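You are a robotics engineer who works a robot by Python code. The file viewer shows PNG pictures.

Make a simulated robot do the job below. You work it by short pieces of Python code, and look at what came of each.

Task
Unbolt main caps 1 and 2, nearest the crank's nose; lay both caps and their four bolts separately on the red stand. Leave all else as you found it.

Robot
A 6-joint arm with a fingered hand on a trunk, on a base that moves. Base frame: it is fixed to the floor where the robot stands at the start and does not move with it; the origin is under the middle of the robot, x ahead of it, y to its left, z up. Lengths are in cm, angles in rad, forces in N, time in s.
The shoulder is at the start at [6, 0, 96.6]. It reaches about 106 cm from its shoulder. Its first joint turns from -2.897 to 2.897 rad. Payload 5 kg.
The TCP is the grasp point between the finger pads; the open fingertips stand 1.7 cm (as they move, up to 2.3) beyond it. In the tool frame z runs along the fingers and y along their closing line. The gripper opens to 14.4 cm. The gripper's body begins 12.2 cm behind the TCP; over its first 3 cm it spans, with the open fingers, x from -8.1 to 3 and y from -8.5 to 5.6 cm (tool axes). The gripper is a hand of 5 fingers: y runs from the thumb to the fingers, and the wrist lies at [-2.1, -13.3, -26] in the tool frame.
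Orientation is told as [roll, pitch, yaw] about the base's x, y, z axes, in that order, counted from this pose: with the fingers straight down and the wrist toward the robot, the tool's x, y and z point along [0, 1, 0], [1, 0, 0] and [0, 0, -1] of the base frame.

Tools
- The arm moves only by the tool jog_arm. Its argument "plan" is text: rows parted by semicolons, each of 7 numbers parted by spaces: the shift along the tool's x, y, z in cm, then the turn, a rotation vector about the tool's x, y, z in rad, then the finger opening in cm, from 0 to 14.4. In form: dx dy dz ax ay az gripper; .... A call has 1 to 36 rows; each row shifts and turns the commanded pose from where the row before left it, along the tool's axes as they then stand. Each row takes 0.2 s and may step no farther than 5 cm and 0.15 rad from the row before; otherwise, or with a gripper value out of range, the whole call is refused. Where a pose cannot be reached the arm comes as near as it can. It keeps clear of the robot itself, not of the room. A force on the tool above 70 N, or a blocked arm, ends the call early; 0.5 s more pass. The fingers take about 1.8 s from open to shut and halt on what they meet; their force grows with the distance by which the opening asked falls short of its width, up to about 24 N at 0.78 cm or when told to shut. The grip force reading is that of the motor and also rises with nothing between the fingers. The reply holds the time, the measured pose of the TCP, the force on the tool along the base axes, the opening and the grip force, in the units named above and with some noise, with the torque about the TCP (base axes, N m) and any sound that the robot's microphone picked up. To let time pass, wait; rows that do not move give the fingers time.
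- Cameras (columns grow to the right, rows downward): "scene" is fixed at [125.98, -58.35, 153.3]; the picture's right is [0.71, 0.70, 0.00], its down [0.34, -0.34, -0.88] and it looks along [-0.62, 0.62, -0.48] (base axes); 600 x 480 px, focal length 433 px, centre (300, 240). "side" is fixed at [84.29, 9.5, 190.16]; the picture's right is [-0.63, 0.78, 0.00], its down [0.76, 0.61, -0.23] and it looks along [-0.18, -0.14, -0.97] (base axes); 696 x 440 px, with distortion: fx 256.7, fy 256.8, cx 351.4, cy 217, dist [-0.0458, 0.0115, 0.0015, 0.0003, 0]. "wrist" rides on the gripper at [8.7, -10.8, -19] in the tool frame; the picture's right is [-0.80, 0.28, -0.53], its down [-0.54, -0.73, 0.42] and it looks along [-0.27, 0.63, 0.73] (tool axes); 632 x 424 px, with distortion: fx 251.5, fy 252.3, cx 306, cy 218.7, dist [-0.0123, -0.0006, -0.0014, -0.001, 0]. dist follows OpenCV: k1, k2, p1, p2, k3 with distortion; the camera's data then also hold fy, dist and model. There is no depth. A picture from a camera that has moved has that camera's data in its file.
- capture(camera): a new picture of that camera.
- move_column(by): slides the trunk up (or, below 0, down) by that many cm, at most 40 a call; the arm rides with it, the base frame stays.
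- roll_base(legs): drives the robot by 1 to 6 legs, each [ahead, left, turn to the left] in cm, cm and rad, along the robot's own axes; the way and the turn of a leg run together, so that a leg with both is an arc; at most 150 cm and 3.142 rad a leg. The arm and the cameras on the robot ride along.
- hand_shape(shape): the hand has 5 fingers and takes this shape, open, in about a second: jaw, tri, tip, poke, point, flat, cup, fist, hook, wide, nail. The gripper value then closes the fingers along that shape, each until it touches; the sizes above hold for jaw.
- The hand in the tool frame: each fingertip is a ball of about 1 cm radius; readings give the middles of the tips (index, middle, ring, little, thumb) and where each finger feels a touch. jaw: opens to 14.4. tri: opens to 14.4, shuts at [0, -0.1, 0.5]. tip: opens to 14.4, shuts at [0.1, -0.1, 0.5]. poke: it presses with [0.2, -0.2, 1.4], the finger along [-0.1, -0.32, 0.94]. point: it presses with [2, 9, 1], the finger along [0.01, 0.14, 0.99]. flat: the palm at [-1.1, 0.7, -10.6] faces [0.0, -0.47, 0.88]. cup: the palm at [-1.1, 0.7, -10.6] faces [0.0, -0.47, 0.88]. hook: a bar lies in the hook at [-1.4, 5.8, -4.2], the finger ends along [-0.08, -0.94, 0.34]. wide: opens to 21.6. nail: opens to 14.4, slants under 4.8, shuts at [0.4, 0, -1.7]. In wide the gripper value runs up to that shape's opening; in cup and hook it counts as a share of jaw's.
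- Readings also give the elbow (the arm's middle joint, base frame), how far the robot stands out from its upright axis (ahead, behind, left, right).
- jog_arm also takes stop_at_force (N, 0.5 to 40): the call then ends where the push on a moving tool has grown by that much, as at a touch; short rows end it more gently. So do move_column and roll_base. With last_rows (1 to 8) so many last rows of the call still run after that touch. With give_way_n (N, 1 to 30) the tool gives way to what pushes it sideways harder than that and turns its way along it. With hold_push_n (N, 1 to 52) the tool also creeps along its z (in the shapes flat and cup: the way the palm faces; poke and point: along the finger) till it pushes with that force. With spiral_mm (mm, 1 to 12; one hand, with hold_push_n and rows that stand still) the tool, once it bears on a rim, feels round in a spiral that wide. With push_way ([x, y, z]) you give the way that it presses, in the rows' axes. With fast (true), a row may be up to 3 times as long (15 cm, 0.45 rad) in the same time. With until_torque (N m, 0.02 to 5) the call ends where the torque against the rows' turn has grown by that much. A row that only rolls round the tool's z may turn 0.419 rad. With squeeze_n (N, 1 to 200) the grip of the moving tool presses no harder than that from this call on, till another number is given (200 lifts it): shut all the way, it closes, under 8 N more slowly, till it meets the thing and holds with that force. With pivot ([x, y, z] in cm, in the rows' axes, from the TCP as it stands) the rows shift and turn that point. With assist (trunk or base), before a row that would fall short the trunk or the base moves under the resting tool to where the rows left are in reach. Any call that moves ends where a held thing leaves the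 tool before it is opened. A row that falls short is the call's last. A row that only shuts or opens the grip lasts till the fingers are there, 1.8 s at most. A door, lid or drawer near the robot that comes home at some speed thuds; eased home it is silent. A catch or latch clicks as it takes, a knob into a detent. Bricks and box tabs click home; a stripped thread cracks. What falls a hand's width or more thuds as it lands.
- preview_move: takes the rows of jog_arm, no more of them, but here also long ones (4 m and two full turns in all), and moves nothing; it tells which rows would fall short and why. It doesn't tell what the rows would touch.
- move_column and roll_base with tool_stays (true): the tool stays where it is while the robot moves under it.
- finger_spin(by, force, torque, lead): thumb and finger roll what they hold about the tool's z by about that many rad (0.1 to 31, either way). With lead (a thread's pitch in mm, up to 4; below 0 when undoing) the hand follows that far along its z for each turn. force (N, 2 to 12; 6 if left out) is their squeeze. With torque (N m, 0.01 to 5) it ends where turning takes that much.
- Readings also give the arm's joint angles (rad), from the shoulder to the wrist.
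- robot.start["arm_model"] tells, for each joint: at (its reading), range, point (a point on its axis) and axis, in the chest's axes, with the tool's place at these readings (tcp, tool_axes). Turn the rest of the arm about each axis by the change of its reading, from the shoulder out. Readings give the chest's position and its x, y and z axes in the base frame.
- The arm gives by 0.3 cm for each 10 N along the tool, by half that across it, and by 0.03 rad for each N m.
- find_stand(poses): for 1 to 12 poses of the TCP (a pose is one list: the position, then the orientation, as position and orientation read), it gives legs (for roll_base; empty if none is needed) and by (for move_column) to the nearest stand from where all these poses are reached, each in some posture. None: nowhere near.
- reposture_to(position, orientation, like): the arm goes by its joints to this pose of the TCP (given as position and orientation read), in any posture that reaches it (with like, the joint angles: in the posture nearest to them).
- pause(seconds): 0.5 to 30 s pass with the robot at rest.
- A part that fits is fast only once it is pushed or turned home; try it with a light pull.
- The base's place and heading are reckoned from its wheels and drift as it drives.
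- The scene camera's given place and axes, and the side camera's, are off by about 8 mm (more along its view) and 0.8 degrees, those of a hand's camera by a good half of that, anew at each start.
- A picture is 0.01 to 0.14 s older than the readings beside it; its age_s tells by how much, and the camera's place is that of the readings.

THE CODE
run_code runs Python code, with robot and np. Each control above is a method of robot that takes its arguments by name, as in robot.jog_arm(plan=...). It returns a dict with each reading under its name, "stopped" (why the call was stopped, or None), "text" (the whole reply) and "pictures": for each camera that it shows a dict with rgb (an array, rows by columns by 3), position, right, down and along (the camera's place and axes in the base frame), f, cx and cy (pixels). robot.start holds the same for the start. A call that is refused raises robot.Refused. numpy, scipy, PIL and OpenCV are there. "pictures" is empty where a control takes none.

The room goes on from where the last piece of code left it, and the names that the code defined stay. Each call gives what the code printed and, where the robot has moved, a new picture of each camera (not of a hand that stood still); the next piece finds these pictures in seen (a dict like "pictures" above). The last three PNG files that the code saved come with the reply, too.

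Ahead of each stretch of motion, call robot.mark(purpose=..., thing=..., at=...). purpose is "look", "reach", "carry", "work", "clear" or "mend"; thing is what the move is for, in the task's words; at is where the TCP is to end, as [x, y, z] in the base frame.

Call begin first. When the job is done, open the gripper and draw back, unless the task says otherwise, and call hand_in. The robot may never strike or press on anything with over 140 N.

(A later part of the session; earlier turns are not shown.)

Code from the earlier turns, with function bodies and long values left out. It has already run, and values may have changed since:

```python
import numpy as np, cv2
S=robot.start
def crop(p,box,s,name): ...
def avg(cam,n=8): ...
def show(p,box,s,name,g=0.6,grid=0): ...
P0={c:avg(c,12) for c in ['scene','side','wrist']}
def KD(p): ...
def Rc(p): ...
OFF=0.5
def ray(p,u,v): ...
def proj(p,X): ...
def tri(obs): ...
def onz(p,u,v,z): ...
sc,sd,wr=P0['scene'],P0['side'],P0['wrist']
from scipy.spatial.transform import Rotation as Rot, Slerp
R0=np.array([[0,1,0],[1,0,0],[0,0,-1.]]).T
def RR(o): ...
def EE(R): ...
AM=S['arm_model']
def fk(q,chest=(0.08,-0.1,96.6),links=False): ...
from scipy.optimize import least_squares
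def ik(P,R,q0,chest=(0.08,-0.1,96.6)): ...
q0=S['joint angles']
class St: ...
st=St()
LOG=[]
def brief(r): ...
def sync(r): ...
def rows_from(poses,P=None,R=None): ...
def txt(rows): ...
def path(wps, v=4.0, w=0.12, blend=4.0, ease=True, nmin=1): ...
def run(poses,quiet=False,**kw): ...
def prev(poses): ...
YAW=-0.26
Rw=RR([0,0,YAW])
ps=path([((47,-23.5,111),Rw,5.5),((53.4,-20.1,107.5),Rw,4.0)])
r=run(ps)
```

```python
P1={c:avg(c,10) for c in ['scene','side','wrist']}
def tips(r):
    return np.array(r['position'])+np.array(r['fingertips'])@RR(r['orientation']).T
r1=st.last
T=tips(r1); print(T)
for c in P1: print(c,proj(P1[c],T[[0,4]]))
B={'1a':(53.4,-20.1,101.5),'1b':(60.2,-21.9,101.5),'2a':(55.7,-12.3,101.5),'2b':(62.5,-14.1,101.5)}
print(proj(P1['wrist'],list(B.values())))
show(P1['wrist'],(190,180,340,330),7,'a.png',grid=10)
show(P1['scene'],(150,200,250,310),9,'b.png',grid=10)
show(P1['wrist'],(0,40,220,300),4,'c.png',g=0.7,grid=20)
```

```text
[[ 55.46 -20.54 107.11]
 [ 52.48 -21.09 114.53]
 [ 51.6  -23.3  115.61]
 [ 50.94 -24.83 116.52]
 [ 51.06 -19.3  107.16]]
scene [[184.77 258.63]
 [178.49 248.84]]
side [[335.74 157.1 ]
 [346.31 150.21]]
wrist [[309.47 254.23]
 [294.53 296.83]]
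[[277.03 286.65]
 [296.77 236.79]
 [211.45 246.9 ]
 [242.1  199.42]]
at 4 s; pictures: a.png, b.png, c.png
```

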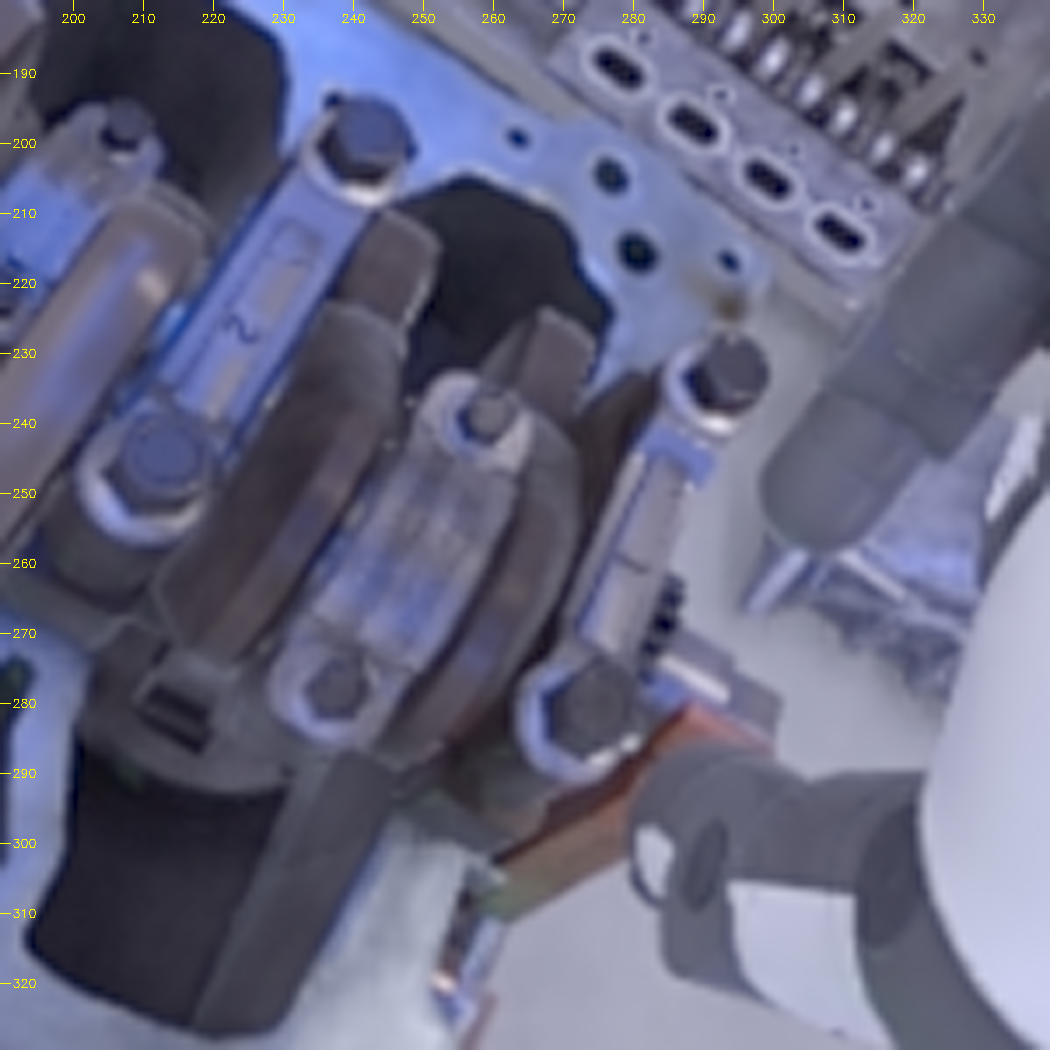

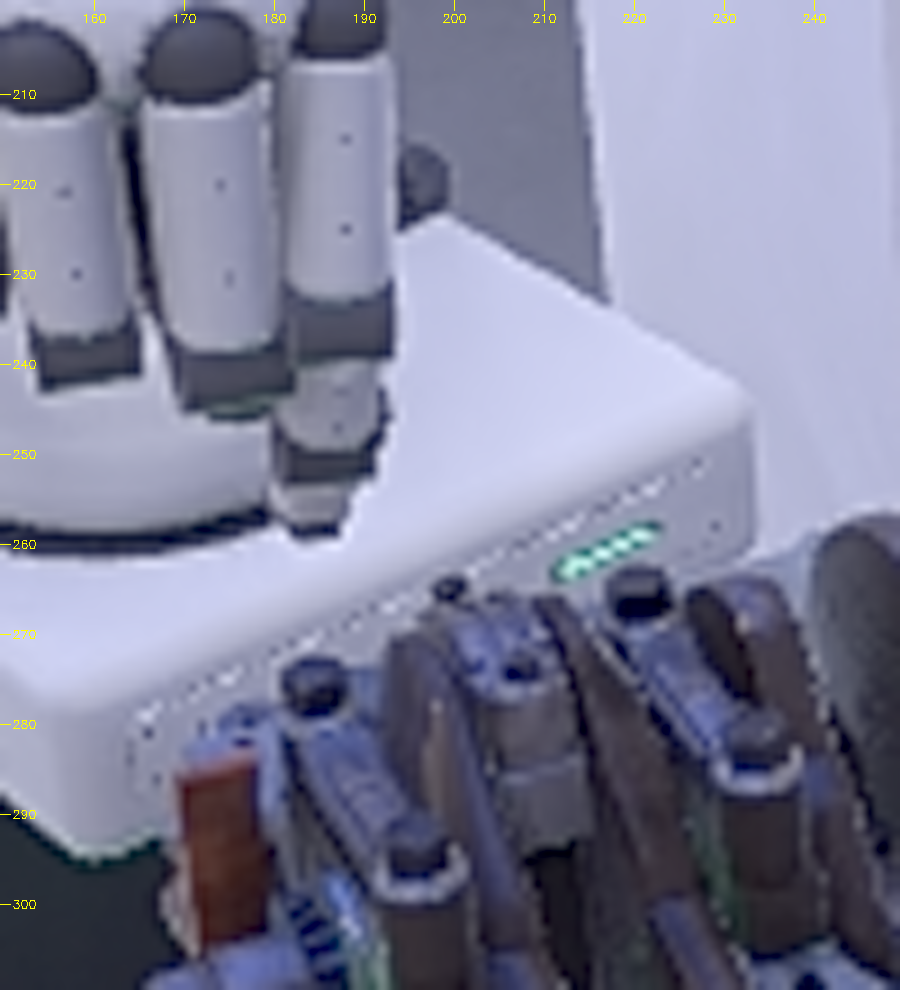

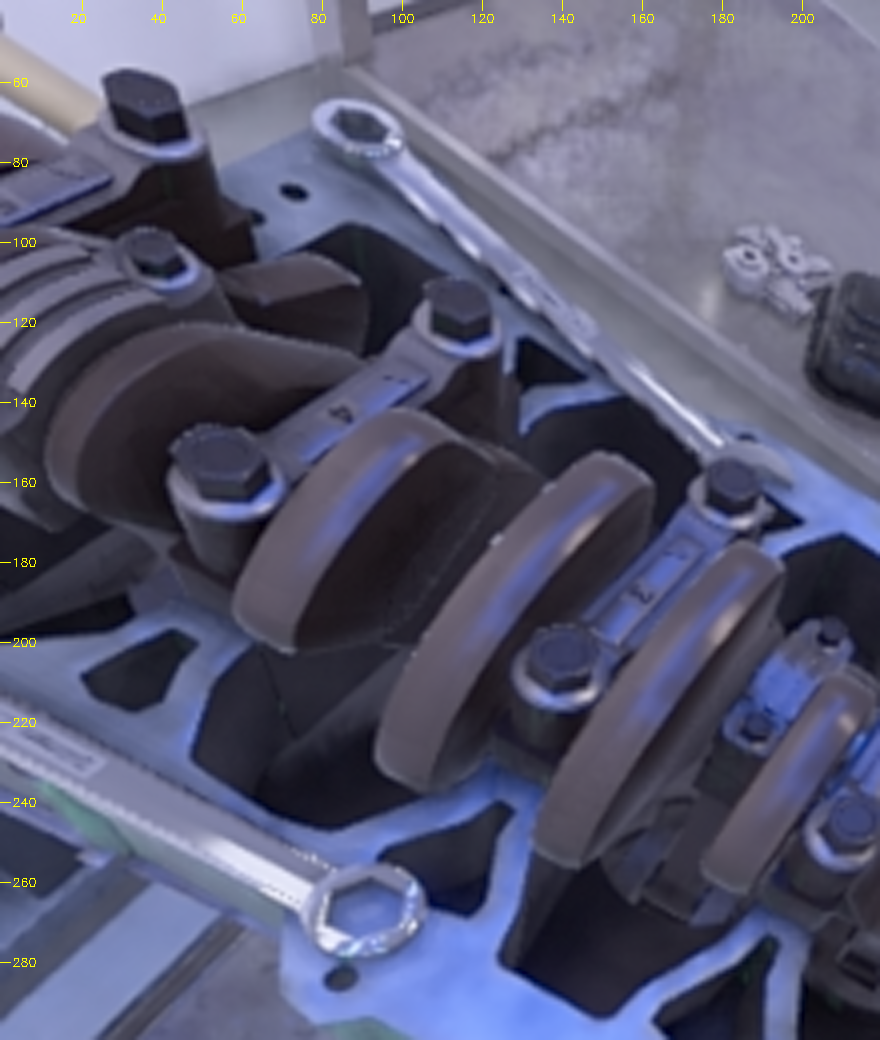

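```python
show(P1['wrist'],(120,290,300,424),6,'a.png',g=0.8,grid=10)
show(P1['wrist'],(250,310,500,424),5,'b.png',g=0.9,grid=10)
show(P0['wrist'],(100,10,250,170),7,'c.png',g=0.7,grid=10)
```

```text
at 4 s; pictures: a.png, b.png, c.png
```

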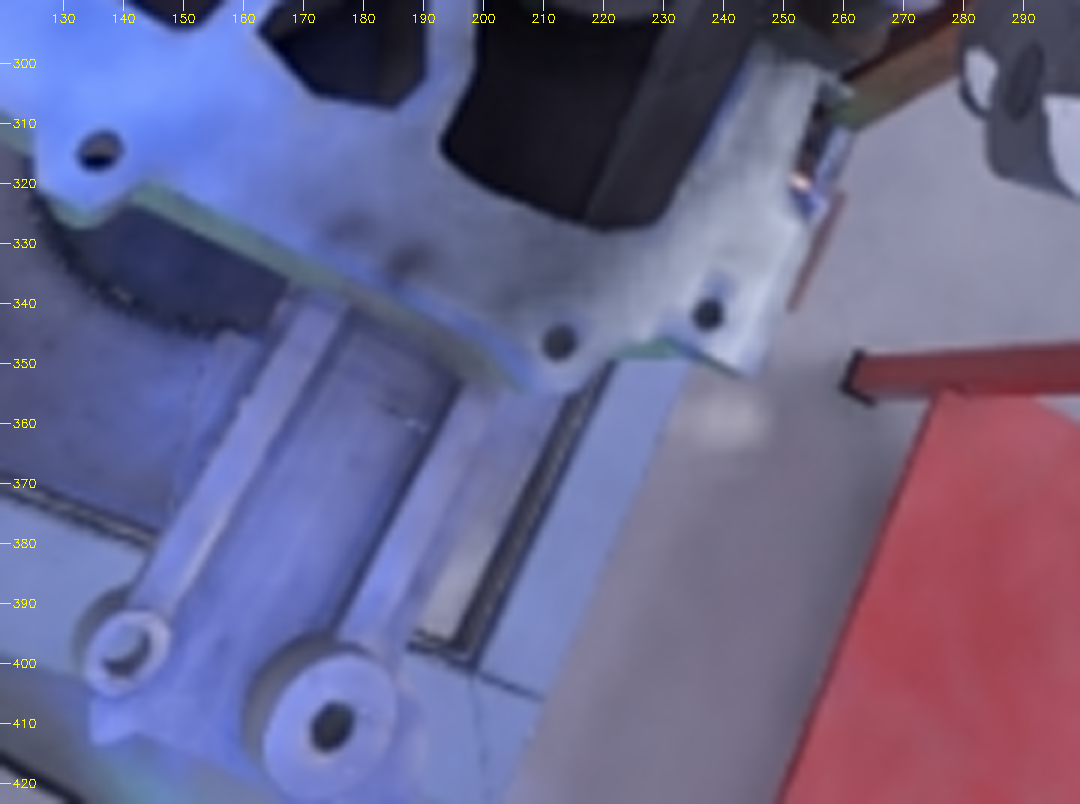

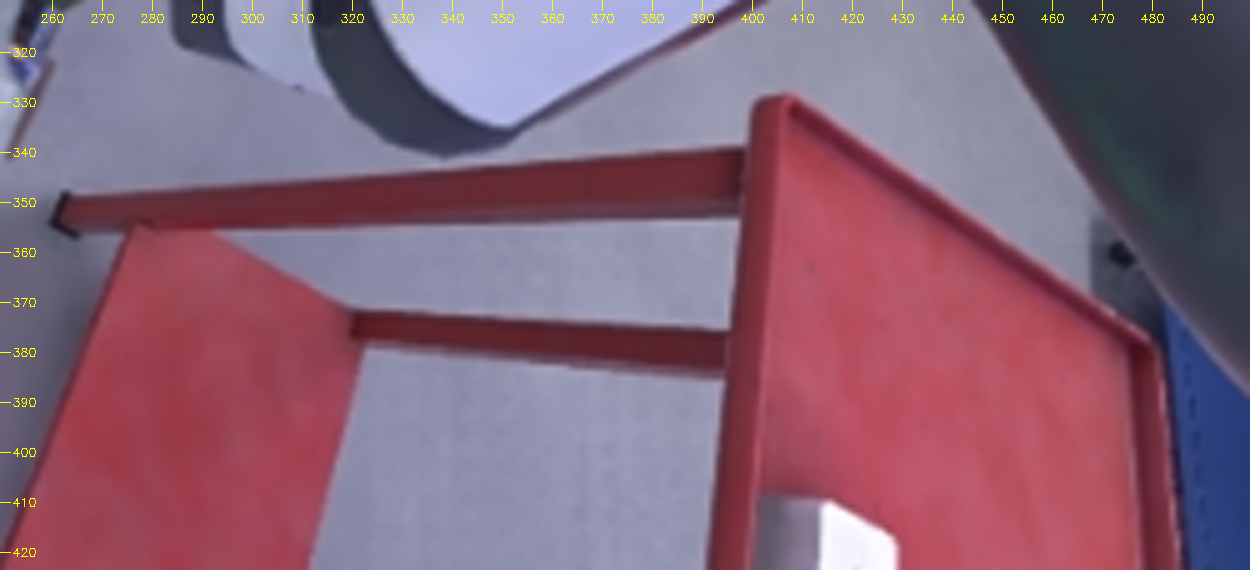

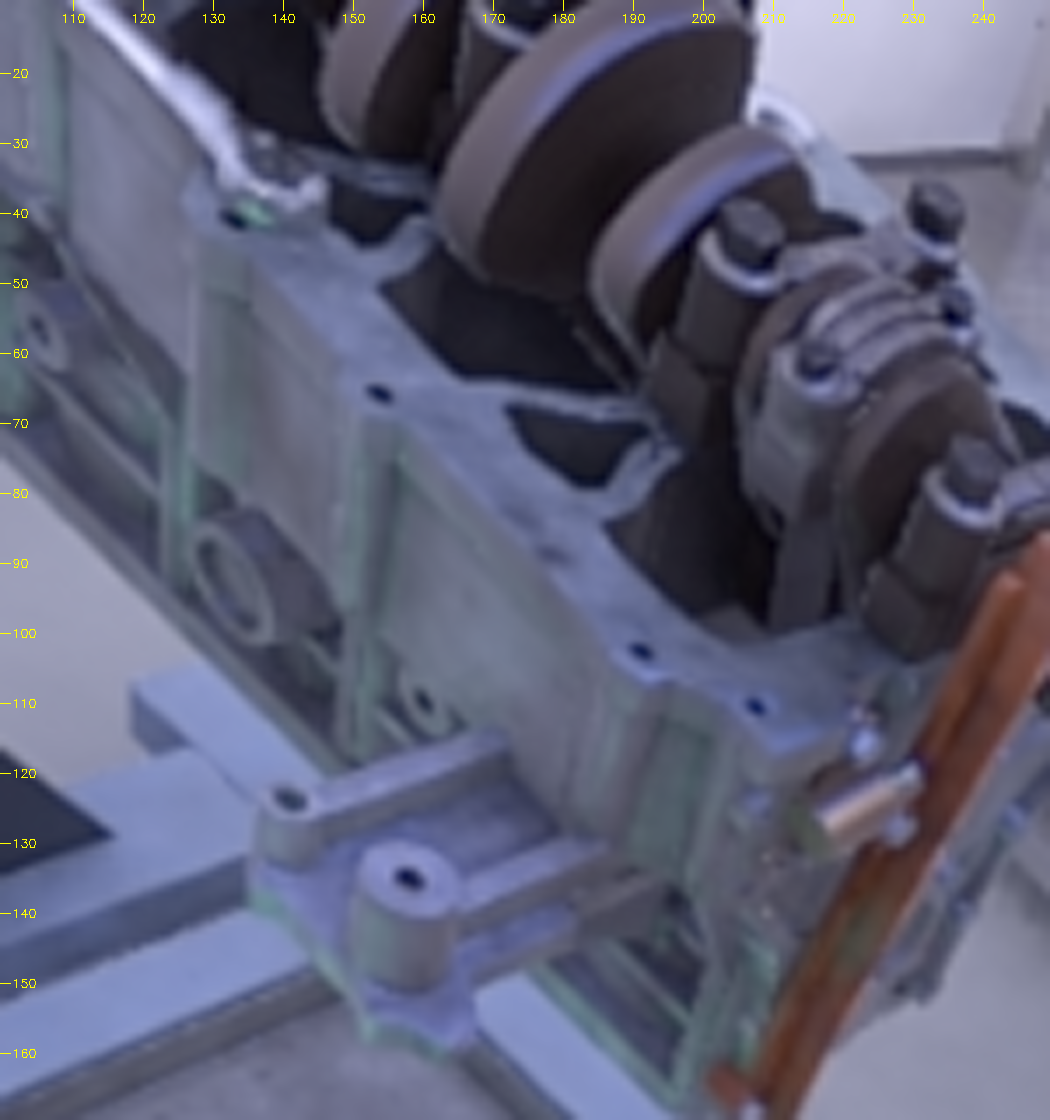

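```python
V={'sc':P0['scene'],'sd':P0['side'],'w0':P0['wrist'],'w1':P1['wrist']}
OBS={
'1a':{'sc':(184.5,274.3),'sd':(340,162.5),'w0':(238.7,75.2),'w1':(274.8,280.2)},
'1b':{'sc':(195.5,291.5),'sd':(324.3,172.3),'w0':(262,68.8),'w1':(294.3,232.2)},
'2a':{'sc':(220.5,264.2),'w0':(207,41),'w1':(212.8,244.5)},
'2b':{'sc':(233.5,280),'sd':(337,189.3),'w0':(233.5,38.2),'w1':(242.5,198.3)},
'3a':{'sc':(254,254.3),'w1':(139.3,203)},
'3b':{'sc':(268.5,269),'sd':(349.3,206),'w1':(183,159.7)},
'4a':{'sc':(285,245.5),'w1':(54,153.3)},
'4b':{'sc':(300.5,259),'sd':(362.7,223),'w1':(114.3,113.7)},
'5b':{'sc':(330.5,249.5),'sd':(376,241),'w1':(35.5,62.5)},
'h1':{'sc':(223.3,329.7),'sd':(315,192.5),'w1':(276.8,204.5)},
'h2':{'sc':(214,327.5),'sd':(316.3,187.7),'w1':(280.5,215.7)},
'h3':{'sc':(206,335.3),'sd':(310.3,185.5),'w1':(293.7,217),'w0':(271.6,87.5)},
'h4':{'sc':(233,324),'sd':(320,196.3),'w1':(263.4,199.3),'w0':(252.8,68.8)},
'n1':{'sd':(359.2,160),'w0':(191,102.5),'w1':(212.7,346.5)},
'n2':{'sd':(352.7,158),'w0':(207.5,110.5),'w1':(237.4,341.8)},
'n3':{'w0':(153.7,65.7),'w1':(136,314.5)},
'm1':{'sd':(370.7,156),'w0':(157.8,134.8),'w1':(174.8,410.5)},
'm2':{'w0':(141,123.7),'w1':(140.3,397.8)},
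'h5':{'sc':(337.2,275.6),'sd':(370.6,247.8),'w1':(63.5,93.5)},
'h6':{'sc':(341.5,279.2),'sd':(367.2,250.5),'w1':(72.7,87.4)},
'sA':{'sd':(239.7,82.3),'w0':(422.5,301.5),'w1':(481,379)},
'sB':{'sd':(268.3,126.5),'w1':(406.5,328.5)},
'rk1':{'sd':(289.7,97.7),'w1':(429,417)},
'rk2':{'sd':(294.7,104.7),'w1':(414,409.5)},
}
KNOWN=[('w1',T[0],(307,249.5),2.0),('sc',T[0],(184.3,255.8),1.5)]
def corr(p,c):
    q=dict(p);R=Rot.from_rotvec(c[3:]).as_matrix()@Rc(p)
    q['position']=np.array(p['position'])+Rc(p).T@c[:3];q['right'],q['down'],q['along']=R;return q
def bundle():
    names=list(OBS);X0=np.array([tri([(V[v],*uv) for v,uv in OBS[n].items()])[0] for n in names])
    def cams(x): 
        C={'sc':x[:6],'sd':x[6:12]}
        return {v:corr(V[v],C.get(v,x[12:18])) for v in V}
    def f(x,det=False):
        C=cams(x);X=x[18:].reshape(-1,3);res=[]
        for n,p in zip(names,X):
            for v,uv in OBS[n].items():
                e=proj(C[v],p)[0]-uv;res+=list(e/0.5)
                if det and np.abs(e).max()>0.9: print('res',n,v,e)
        for v,p,uv,sg in KNOWN:
            e=proj(C[v],p)[0]-uv; res+=list(e/sg)
            if det: print('known',v,e)
        zs=[p[2] for n,p in zip(names,X) if n[0] in '12345']; res+=list((np.array(zs)-np.mean(zs))/0.05)
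        zs=[p[2] for n,p in zip(names,X) if n[0] in 'hn']; res+=list((np.array(zs)-np.mean(zs))/0.05)
        sg=np.r_[[.5,.5,.9,.009,.009,.009]*2,[.3,.3,.4,.005,.005,.005]]
        return np.r_[res,x[:18]/sg]
    s=least_squares(f,np.r_[np.zeros(18),X0.ravel()],loss='soft_l1',f_scale=2)
    f(s.x,True); cov=np.linalg.inv(s.jac.T@s.jac)
    print(s.x[:18].reshape(3,6)*[1,1,1,57.3,57.3,57.3]); print('sd 1a',np.sqrt(np.diag(cov))[18:21])
    return s.x[:6],s.x[6:12],s.x[12:18],dict(zip(names,s.x[18:].reshape(-1,3)))
Csc,Csd,Cw,PT=bundle()
for n in PT: print(n,PT[n])
```

```text
known w1 [-0.26  1.41]
known sc [-0.73 -2.42]
[[ 0.09  0.41  2.8   0.47  0.36  0.12]
 [ 0.4  -0.34 -0.18  0.2   0.07  0.33]
 [ 0.23 -0.01 -0.98  0.46 -0.05  0.24]]
sd 1a [0.21 0.2  0.27]
1a [ 53.74 -20.12 101.12]
1b [ 60.67 -21.95 101.12]
2a [ 55.78 -12.41 101.12]
2b [ 62.72 -14.23 101.11]
3a [ 57.73  -4.64 101.11]
3b [ 64.74  -6.51 101.11]
4a [ 59.76   3.07 101.11]
4b [ 66.8    1.24 101.14]
5b [ 68.78   8.94 101.13]
h1 [ 67.96 -21.17  95.4 ]
h2 [ 66.16 -22.09  95.41]
h3 [ 66.91 -24.49  95.4 ]
h4 [ 67.91 -18.77  95.4 ]
n1 [ 46.57 -16.35  95.41]
n2 [ 47.39 -19.06  95.41]
n3 [48.55 -8.   95.4 ]
m1 [ 40.17 -15.08  90.68]
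m2 [ 41.08 -11.39  89.38]
h5 [71.32  8.67 95.4 ]
h6 [72.85  8.44 95.39]
sA [ 46.81 -90.76  85.74]
sB [ 55.69 -62.45  85.68]
rk1 [ 39.1  -63.72  87.59]
rk2 [ 40.32 -59.39  87.56]
at 4 s; pictures: none, as the robot has not moved
```

```python
K0=KNOWN
for OFF in (0.5,0.0):
  for KNOWN in (K0,[]):
    a,b,c,pt=bundle(); print(OFF,len(KNOWN),pt['1a'],pt['1b'],pt['2b'],pt['h1'])
OFF=0.5;KNOWN=K0
print(tri([(V[v],*OBS['1a'][v]) for v in ('w0','w1')]))
print(P1['wrist']['position'],st.last['position'], RR(st.last['orientation']).T@(P1['wrist']['position']-st.last['position']))
```

```text
known w1 [-0.26  1.41]
known sc [-0.73 -2.42]
[[ 0.09  0.41  2.8   0.47  0.36  0.12]
 [ 0.4  -0.34 -0.18  0.2   0.07  0.33]
 [ 0.23 -0.01 -0.98  0.46 -0.05  0.24]]
sd 1a [0.21 0.2  0.27]
0.5 2 [ 53.74 -20.12 101.12] [ 60.67 -21.95 101.12] [ 62.72 -14.23 101.11] [ 67.96 -21.17  95.4 ]
[[ 0.1   0.68  2.79  0.66  0.24  0.14]
 [ 0.18 -0.22  0.24  0.35  0.19  0.16]
 [ 0.11 -0.22 -0.32  0.54 -0.1   0.14]]
sd 1a [0.28 0.28 0.36]
0.5 0 [ 54.21 -20.22 100.71] [ 61.12 -22.06 100.72] [ 63.19 -14.36 100.7 ] [ 68.4  -21.3   95.01]
known w1 [-0.33  1.4 ]
known sc [-0.83 -2.37]
[[ 0.13  0.4   2.9   0.54  0.33  0.12]
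 [ 0.45 -0.27 -0.11  0.27 -0.01  0.32]
 [ 0.27  0.03 -0.98  0.49 -0.08  0.22]]
sd 1a [0.21 0.2  0.27]
0.0 2 [ 53.74 -20.11 101.13] [ 60.67 -21.93 101.14] [ 62.73 -14.23 101.12] [ 67.96 -21.15  95.42]
[[ 0.15  0.67  2.89  0.73  0.21  0.14]
 [ 0.22 -0.15  0.31  0.41  0.11  0.14]
 [ 0.15 -0.19 -0.33  0.57 -0.14  0.12]]
sd 1a [0.28 0.28 0.36]
0.0 0 [ 54.22 -20.21 100.73] [ 61.12 -22.04 100.74] [ 63.19 -14.36 100.72] [ 68.4  -21.28  95.04]
(array([ 54.27, -20.02, 100.82]), [0.01, 0.01])
[ 45.25  -8.71 126.5 ] [53.32, -20.04, 107.45] [  8.9  -10.76 -19.01]
at 4 s; pictures: none, as the robot has not moved
```

```python
robot.mark(purpose='reach',thing='near bolt of main cap 1',at=[53.9,-20.15,101.2])
r=run(path([((53.9,-20.15,102.4),Rw,4.0)],v=1.6))
P2={c:avg(c,8) for c in ['scene','wrist']}; r2=r
T2=tips(r); print(T2[[0,4]])
w=corr(P2['wrist'],Cw); s_=corr(P2['scene'],Csc)
print(proj(w,T2[[0,4]]),proj(s_,T2[[0,4]])); print(proj(w,[PT[k] for k in ['1a','1b','2a','2b']]))
show(P2['wrist'],(200,160,350,310),7,'a.png',grid=10)
show(P2['scene'],(155,235,225,305),14,'b.png',grid=10)
```

```text
stopped: None | clock: 5.7 | position: [53.9, -19.85, 102.54] | orientation: [0.001, 0.003, -0.259] | contact_force: [0.0, -0.1, -0.8] | wrist_torque: [-0.03, -0.02, 0.02] | grip_width: 3.82 | finger_force: 0.0
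    fingertips: [[0.03, 2.95, 0.59], [-1.23, -0.5, -6.7], [-3.52, -1.0, -7.8], [-5.21, -1.09, -8.71], [-0.06, -3.1, 0.43]]
    joints allow a turn about the tool's z of: [2.443, -1.745]
[[ 56.76 -20.58 101.94]
 [ 50.89 -19.11 102.12]]
[[306.18 245.41]
 [288.54 299.64]] [[190.17 277.55]
 [180.85 263.24]]
[[295.66 274.28]
 [314.77 220.9 ]
 [224.96 231.79]
 [256.87 180.96]]
at 6 s; pictures: scene, wrist, side, a.png, b.png
```

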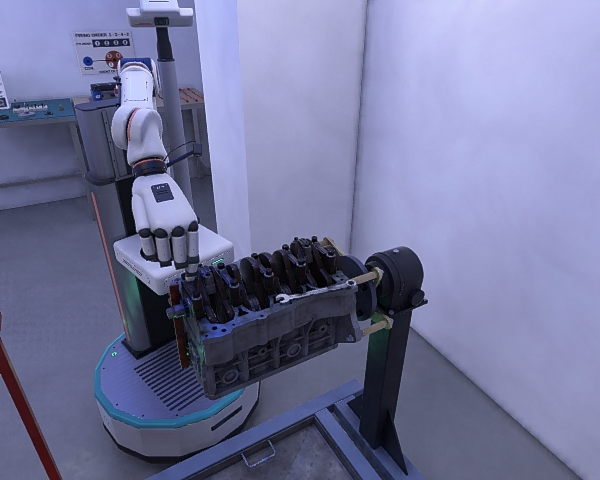

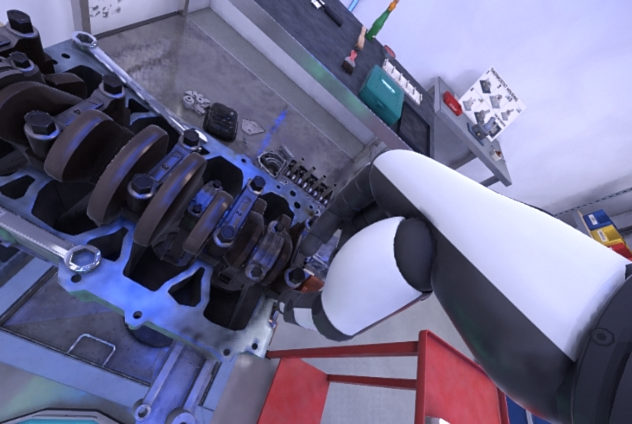

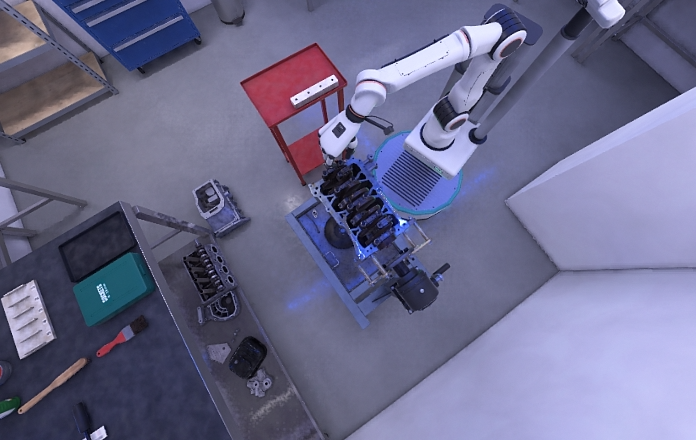

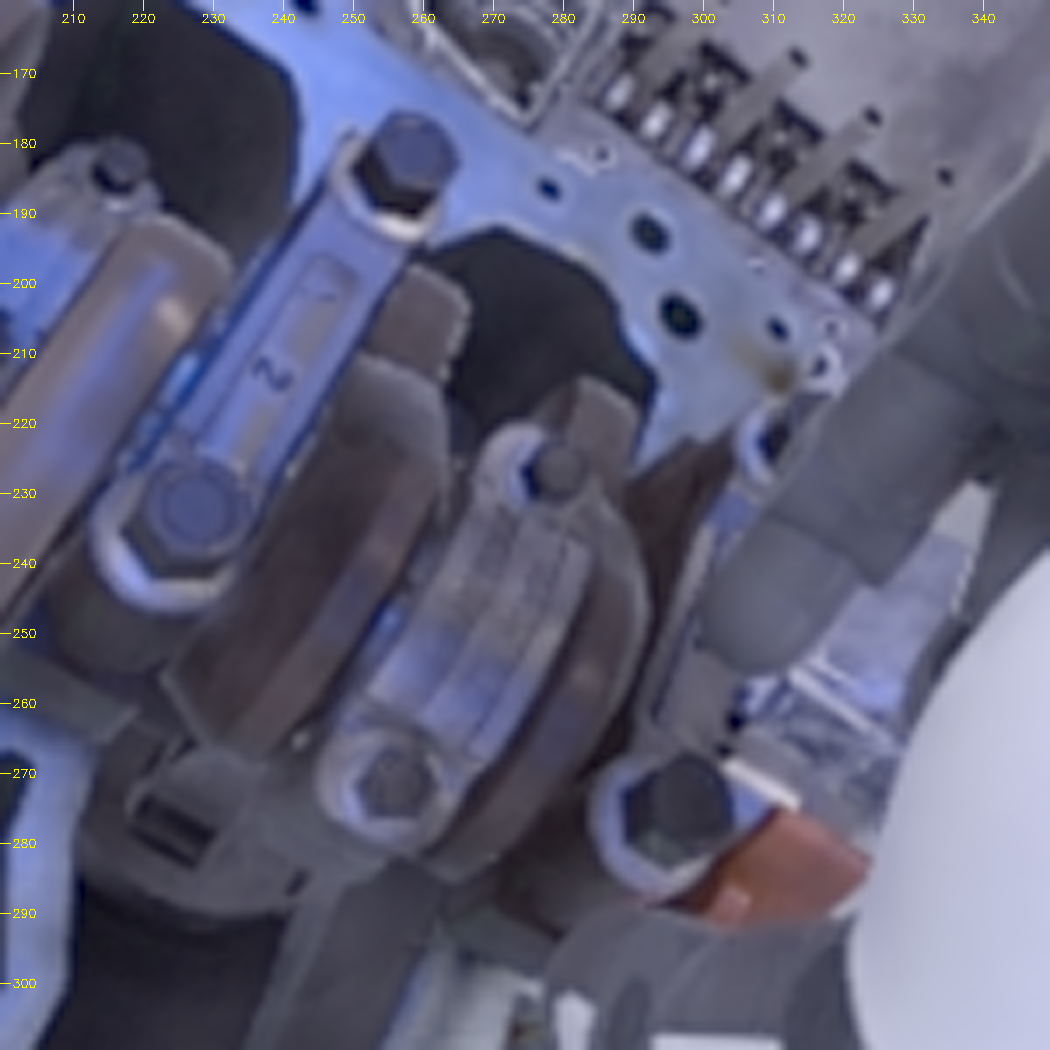

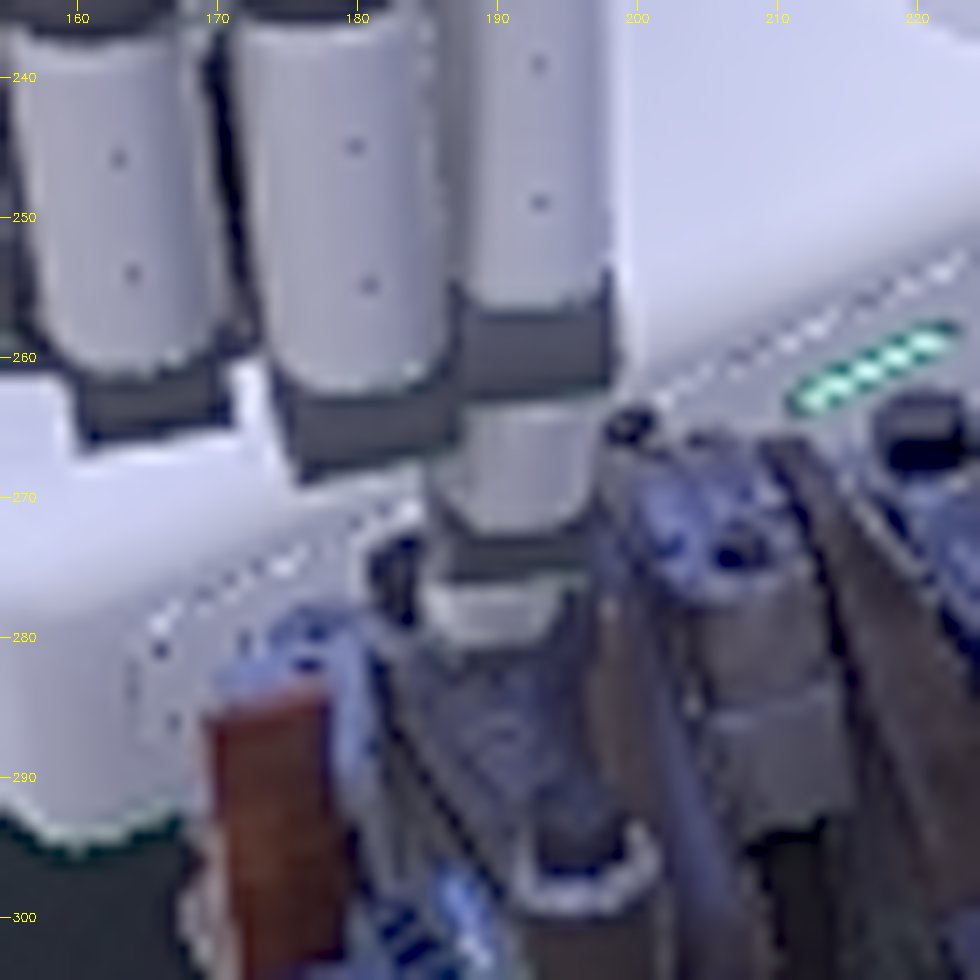

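```python
print(r2['text']); print(r1['text'])
def tcp_from_cam(p):
    # TCP pose from the wrist camera data, using the start mount
    p0=S['pictures']['wrist'];Rt=RR(S['orientation']);Rm=Rt.T@Rc(p0).T;pm=Rt.T@(p0['position']-np.array(S['position']))
    R=Rc(p).T@Rm.T; return p['position']-R@pm,EE(R),pm
np.set_printoptions(precision=3)
print(tcp_from_cam(P1['wrist']),tcp_from_cam(P2['wrist']))
V['w2']=P2['wrist']
for n,uv in {'1a':(298,273.5),'2a':(227.3,231.5),'2b':(258.2,181),'h1':(292.3,192.7),'h2':(296.8,204.5),'h3':(310.5,206.5),'h4':(278,186.5)}.items(): OBS[n]['w2']=uv
show(P2['wrist'],(0,0,220,200),5,'a.png',g=0.7,grid=10)
show(P2['wrist'],(60,260,280,424),5,'b.png',g=0.8,grid=10)
```

```text
clock: 5.7
position: [53.9, -19.85, 102.54]
orientation: [0.001, 0.003, -0.259]
contact_force: [0.0, -0.1, -0.8]
wrist_torque: [-0.03, -0.02, 0.02]
grip_width: 3.82
finger_force: 0.0
shape: tip
fingertips: [[0.03, 2.95, 0.59], [-1.23, -0.5, -6.7], [-3.52, -1.0, -7.8], [-5.21, -1.09, -8.71], [-0.06, -3.1, 0.43]]
joint angles: [0.494, -0.162, 0.0, 1.915, -0.035, 0.897, -0.571]
elbow: [4.37, 0.87, 132.03]
joints allow a turn about the tool's z of: [2.443, -1.745]
trunk travel left (down, up): [-37.5, 21.5]
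robot x, y, heading: [-0.04, -0.35, -0.002]
stands out: [60.7, 31.9, 31.9, 31.9]
chest position: [-0.01, 0.12, 96.45]
chest axes: [[1.0, 0.0, -0.0005], [0.0, 1.0, 0.0], [0.0005, 0.0, 1.0]]
clock: 4.0
position: [53.32, -20.04, 107.45]
orientation: [0.001, 0.003, -0.259]
contact_force: [-1.0, 0.3, 0.1]
wrist_torque: [0.0, 0.02, 0.01]
grip_width: 3.66
finger_force: 0.2
shape: tip
fingertips: [[0.07, 2.2, 0.33], [-1.22, -0.57, -7.08], [-3.58, -0.85, -8.16], [-5.23, -1.1, -9.07], [0.14, -2.37, 0.3]]
joint angles: [0.503, -0.178, 0.0, 1.808, -0.093, 1.044, -0.593]
elbow: [3.82, 0.99, 131.57]
joints allow a turn about the tool's z of: [2.269, -1.745]
trunk travel left (down, up): [-37.5, 21.5]
robot x, y, heading: [-0.04, -0.35, -0.002]
stands out: [59.9, 31.9, 31.9, 31.9]
chest position: [-0.01, 0.12, 96.45]
chest axes: [[1.0, 0.0001, -0.0004], [-0.0001, 1.0, 0.0], [0.0004, 0.0, 1.0]]
(array([ 53.348, -20.054, 107.243]), array([-0.001,  0.004, -0.26 ]), array([  8.871, -10.821, -19.22 ])) (array([ 53.95 , -20.096, 102.269]), array([-0.   ,  0.003, -0.26 ]), array([  8.871, -10.821, -19.22 ]))
at 6 s; pictures: a.png, b.png
```

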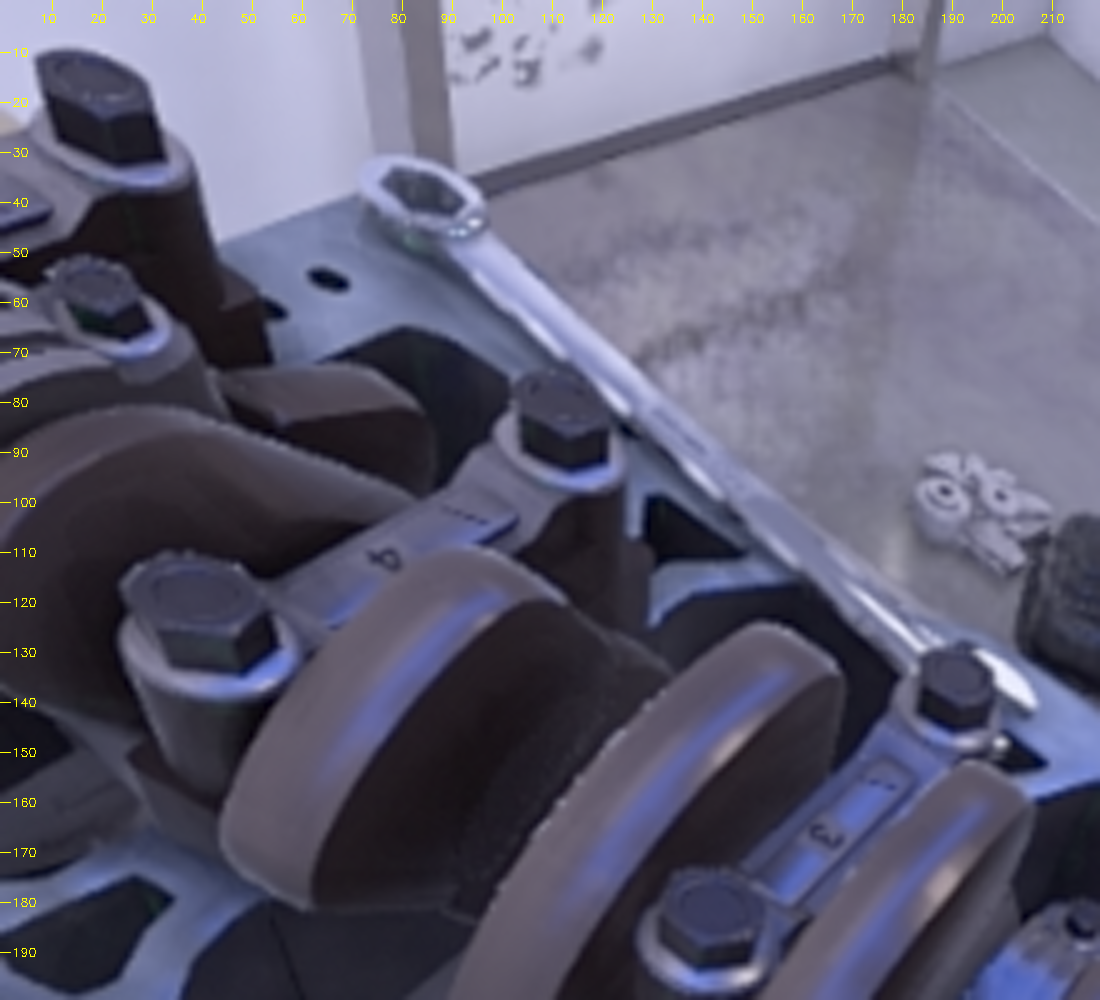

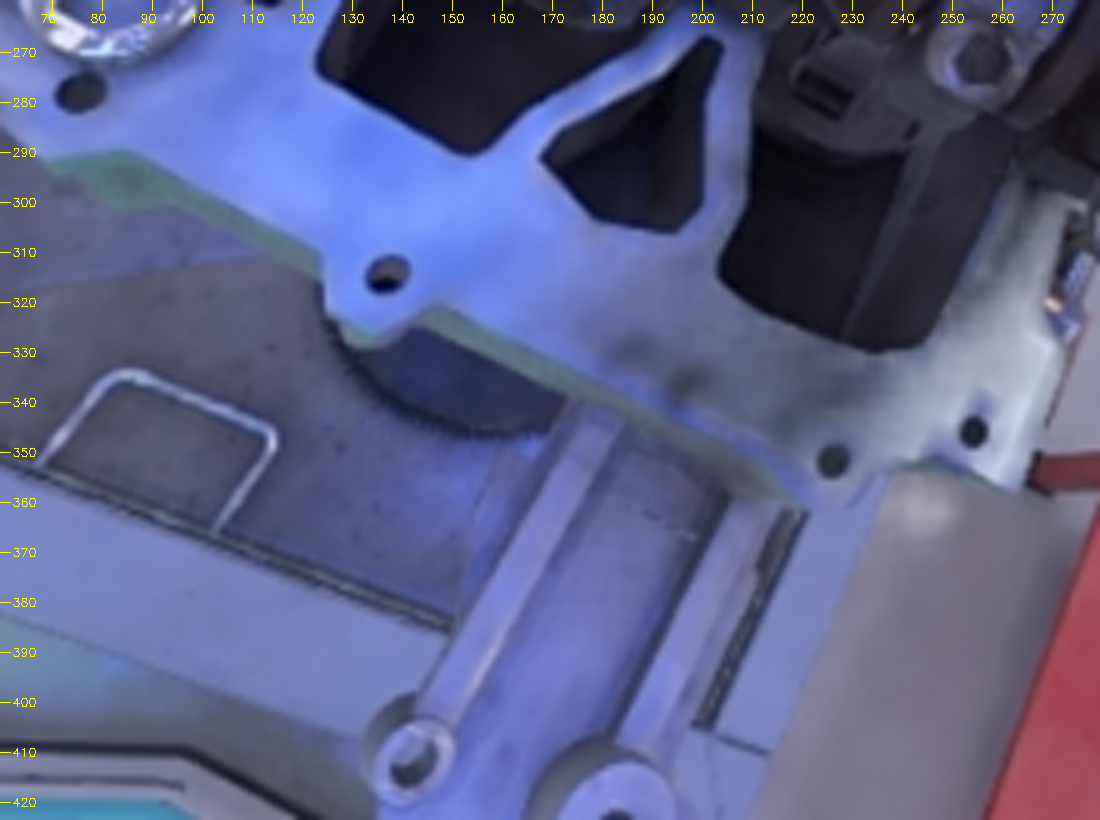

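```python
for n,uv in {'3a':(141.3,181.5),'3b':(191,134.7),'4a':(37.5,118.5),'4b':(112,79),'5b':(18,16.5),'n1':(226,351.7),'n2':(254.3,345.8),'n3':(137,314.3),'m2':(142.3,412),'h6':(65,55.3)}.items(): OBS[n]['w2']=uv
PM=np.array([8.75,-10.8,-19.05])
def tcpc(p):
    p0=S['pictures']['wrist'];Rm=RR([0,0,0]).T@Rc(p0).T
    R=Rc(p).T@Rm.T; return p['position']-R@PM,R
for p,r_ in ((P0['wrist'],S),(P1['wrist'],r1),(P2['wrist'],r2)): print(tcpc(p)[0],r_['position'],fk(r_['joint angles'],r_['chest position'])[0])
Pc,Rr=tcpc(P2['wrist']); Ti=Pc+Rr@np.array([0.03,2.95,0.55]); print(Ti)
for KNOWN in ([('w2',Ti,(307.8,247.3),1.5),('sc',Ti,(189.5,277),1.2)],[]):
    a,b,c,pt=bundle(); print(len(KNOWN),pt['1a'],pt['1b'],pt['2a'],pt['2b'],pt['h1'])
```

```text
[ 21.219 -40.258 110.59 ] [21.26, -40.4, 110.44] [ 21.382 -40.298 110.624]
[ 53.347 -19.908 107.394] [53.32, -20.04, 107.45] [ 53.34  -19.815 107.402]
[ 53.948 -19.951 102.419] [53.9, -19.85, 102.54] [ 53.894 -19.752 102.374]
[ 56.805 -20.678 101.857]
res 1a w2 [-0.993  0.293]
res 2a w1 [ 0.906 -0.24 ]
res 3a w1 [1.061 0.234]
res 5b w2 [-0.342 -1.043]
res n2 w1 [ 0.915 -0.005]
res n3 w1 [0.955 0.122]
res m2 w1 [1.079 0.153]
known w2 [-0.895  0.599]
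known sc [-0.05  -0.528]
[[ 0.144  0.839  3.295  0.437  0.422  0.144]
 [ 0.603  0.049  0.31   0.019  0.44   0.225]
 [-0.138 -0.164 -0.664  0.352 -0.766  0.393]]
sd 1a [0.159 0.154 0.192]
2 [ 54.153 -20.284 100.987] [ 61.051 -22.085 100.991] [ 56.155 -12.585 100.974] [ 63.078 -14.391 100.966] [ 68.323 -21.387  95.352]
res 1a w2 [-0.951  0.297]
res 3a w1 [1.032 0.255]
res 5b w2 [-0.339 -1.126]
res n3 w1 [0.921 0.116]
res m2 w1 [1.045 0.132]
[[ 0.117  0.923  3.114  0.459  0.407  0.126]
 [ 0.406  0.057  0.436  0.024  0.566  0.144]
 [ 0.111 -0.4   -0.422  0.394 -0.83   0.374]]
sd 1a [0.308 0.276 0.368]
0 [ 54.465 -20.519 101.098] [ 61.345 -22.325 101.104] [ 56.468 -12.838 101.084] [ 63.373 -14.647 101.077] [ 68.6   -21.637  95.478]
at 6 s; pictures: none, as the robot has not moved
```

```python
KNOWN=[('w2',Ti,(307.8,247.3),1.5),('sc',Ti,(189.5,277),1.2)]
import io,contextlib
with contextlib.redirect_stdout(io.StringIO()): Csc,Csd,Cw,PT=bundle()
W=lambda p:corr(p,Cw)
print('guide',tri([(W(V['w2']),311,275),(W(V['w0']),249,85.5)]),tri([(W(V['w2']),324,283),(W(V['w0']),256,93)]))
st.P=Pc.copy(); st.R=Rw
tgt=np.array([54.12,-20.25,100.4])
ps=[(np.array([54.1,-20.22,101.9]),Rw,3.3),(np.array([54.12,-20.25,101.5]),Rw,3.0)]+[(np.array([54.12,-20.25,z]),Rw,3.0) for z in (101.2,100.95,100.7,100.5)]
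r=run(ps,stop_at_force=2.5)
def look(name='a.png',box=(240,200,360,320),s=8,n=5,g=0.6):
    p=avg('wrist',n); show(p,box,s,name,grid=10,g=g); print('tcp(cam)',tcpc(p)[0]); return p
p3=look()
```

```text
guide (array([ 54.766, -22.433, 100.288]), [0.03, 0.03]) (array([ 54.32 , -24.206, 100.267]), [0.04, 0.04])
stopped: stopped in row 4: the force on the tool changed by as much as was asked; the commanded pose now lies on the row's line, as far along as the tool got | clock: 7.0 | position: [54.16, -20.27, 101.52] | orientation: [0.003, 0.001, -0.259] | contact_force: [-0.7, 0.8, 1.1] | wrist_torque: [0.02, -0.06, 0.03] | grip_width: 2.95 | finger_force: 0.1
    fingertips: [[-0.03, 2.56, 0.59], [-1.28, -0.59, -6.77], [-3.51, -1.0, -7.92], [-5.13, -1.25, -8.76], [0.0, -2.59, 0.36]]
    touch: [[0.37, 2.7, 1.73], -, -, -, -]
    joints allow a turn about the tool's z of: [2.443, -1.745]
    stopped in row 4: the force on the tool changed by as much as was asked; the commanded pose now lies on the row's line, as far along as the tool got
tcp(cam) [ 54.132 -20.319 101.364]
at 7 s; pictures: scene, wrist, side, a.png
```

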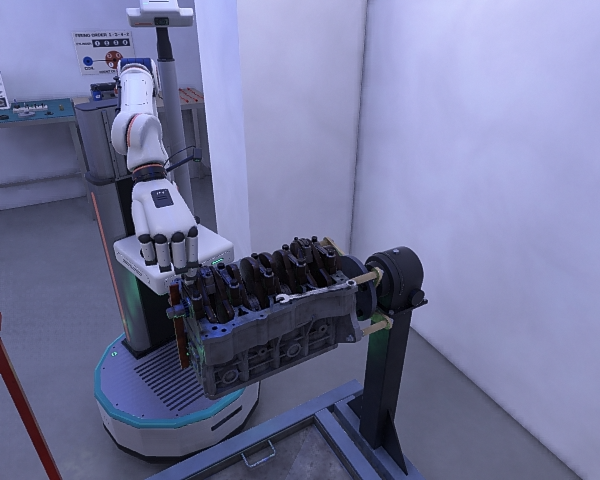

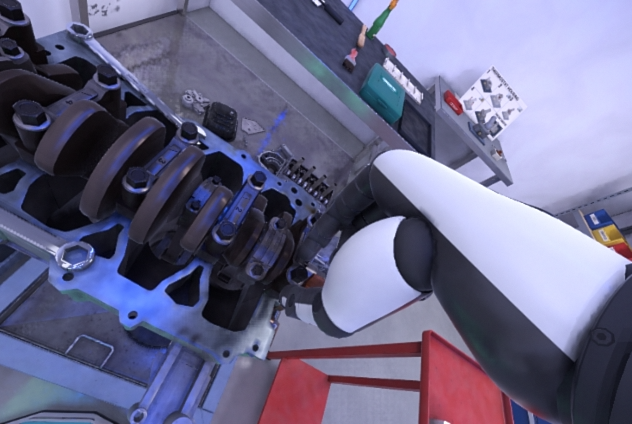

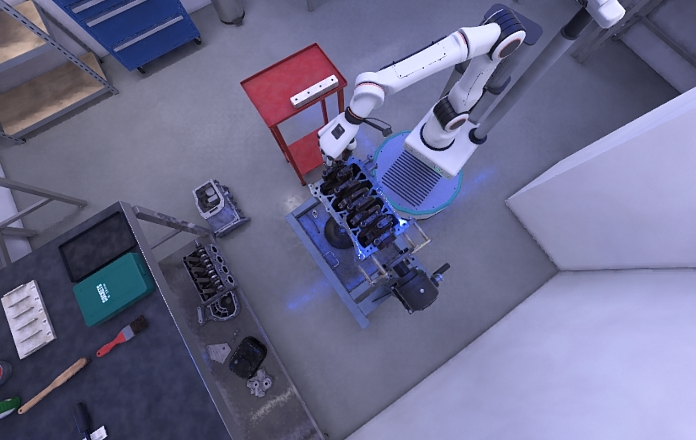

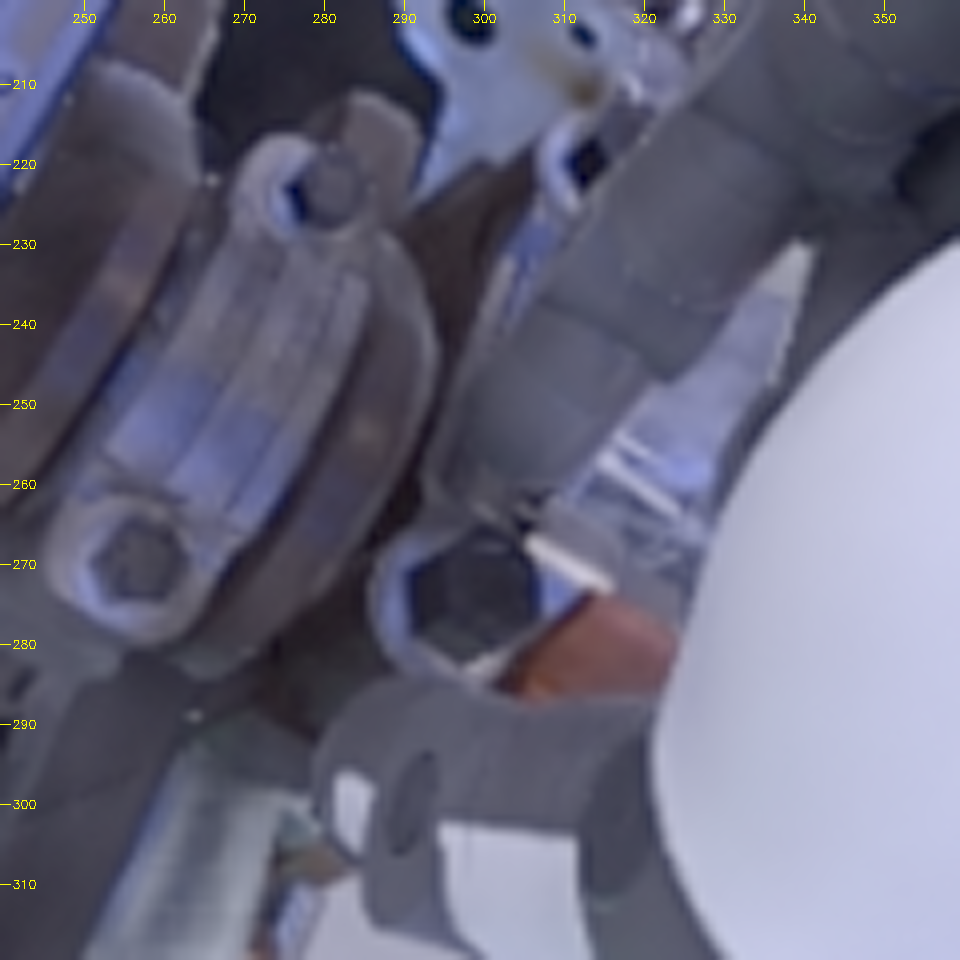

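```python
robot.mark(purpose='work',thing='near bolt of main cap 1',at=[54.13,-20.3,101.5])
r=robot.finger_spin(by=-3.6,force=10,lead=-1.5); brief(r); sync(r)
p4=look()
```

```text
stopped: the grip shut on nothing | clock: 25.9 | position: [53.87, -19.91, 102.65] | orientation: [-0.016, -0.009, 1.139] | contact_force: [-0.5, 0.5, 0.6] | wrist_torque: [0.0, -0.02, 0.02] | grip_width: 0.0 | finger_force: 9.5
    fingertips: [[0.21, 0.61, 0.61], [-1.21, -0.3, -8.29], [-3.62, -0.62, -9.29], [-5.21, -0.64, -10.02], [0.03, -0.94, 0.48]]
    fingers rolled: -2.443
    strokes: 3
tcp(cam) [ 53.931 -19.809 102.621]
at 26 s; pictures: scene, wrist, side, a.png
```

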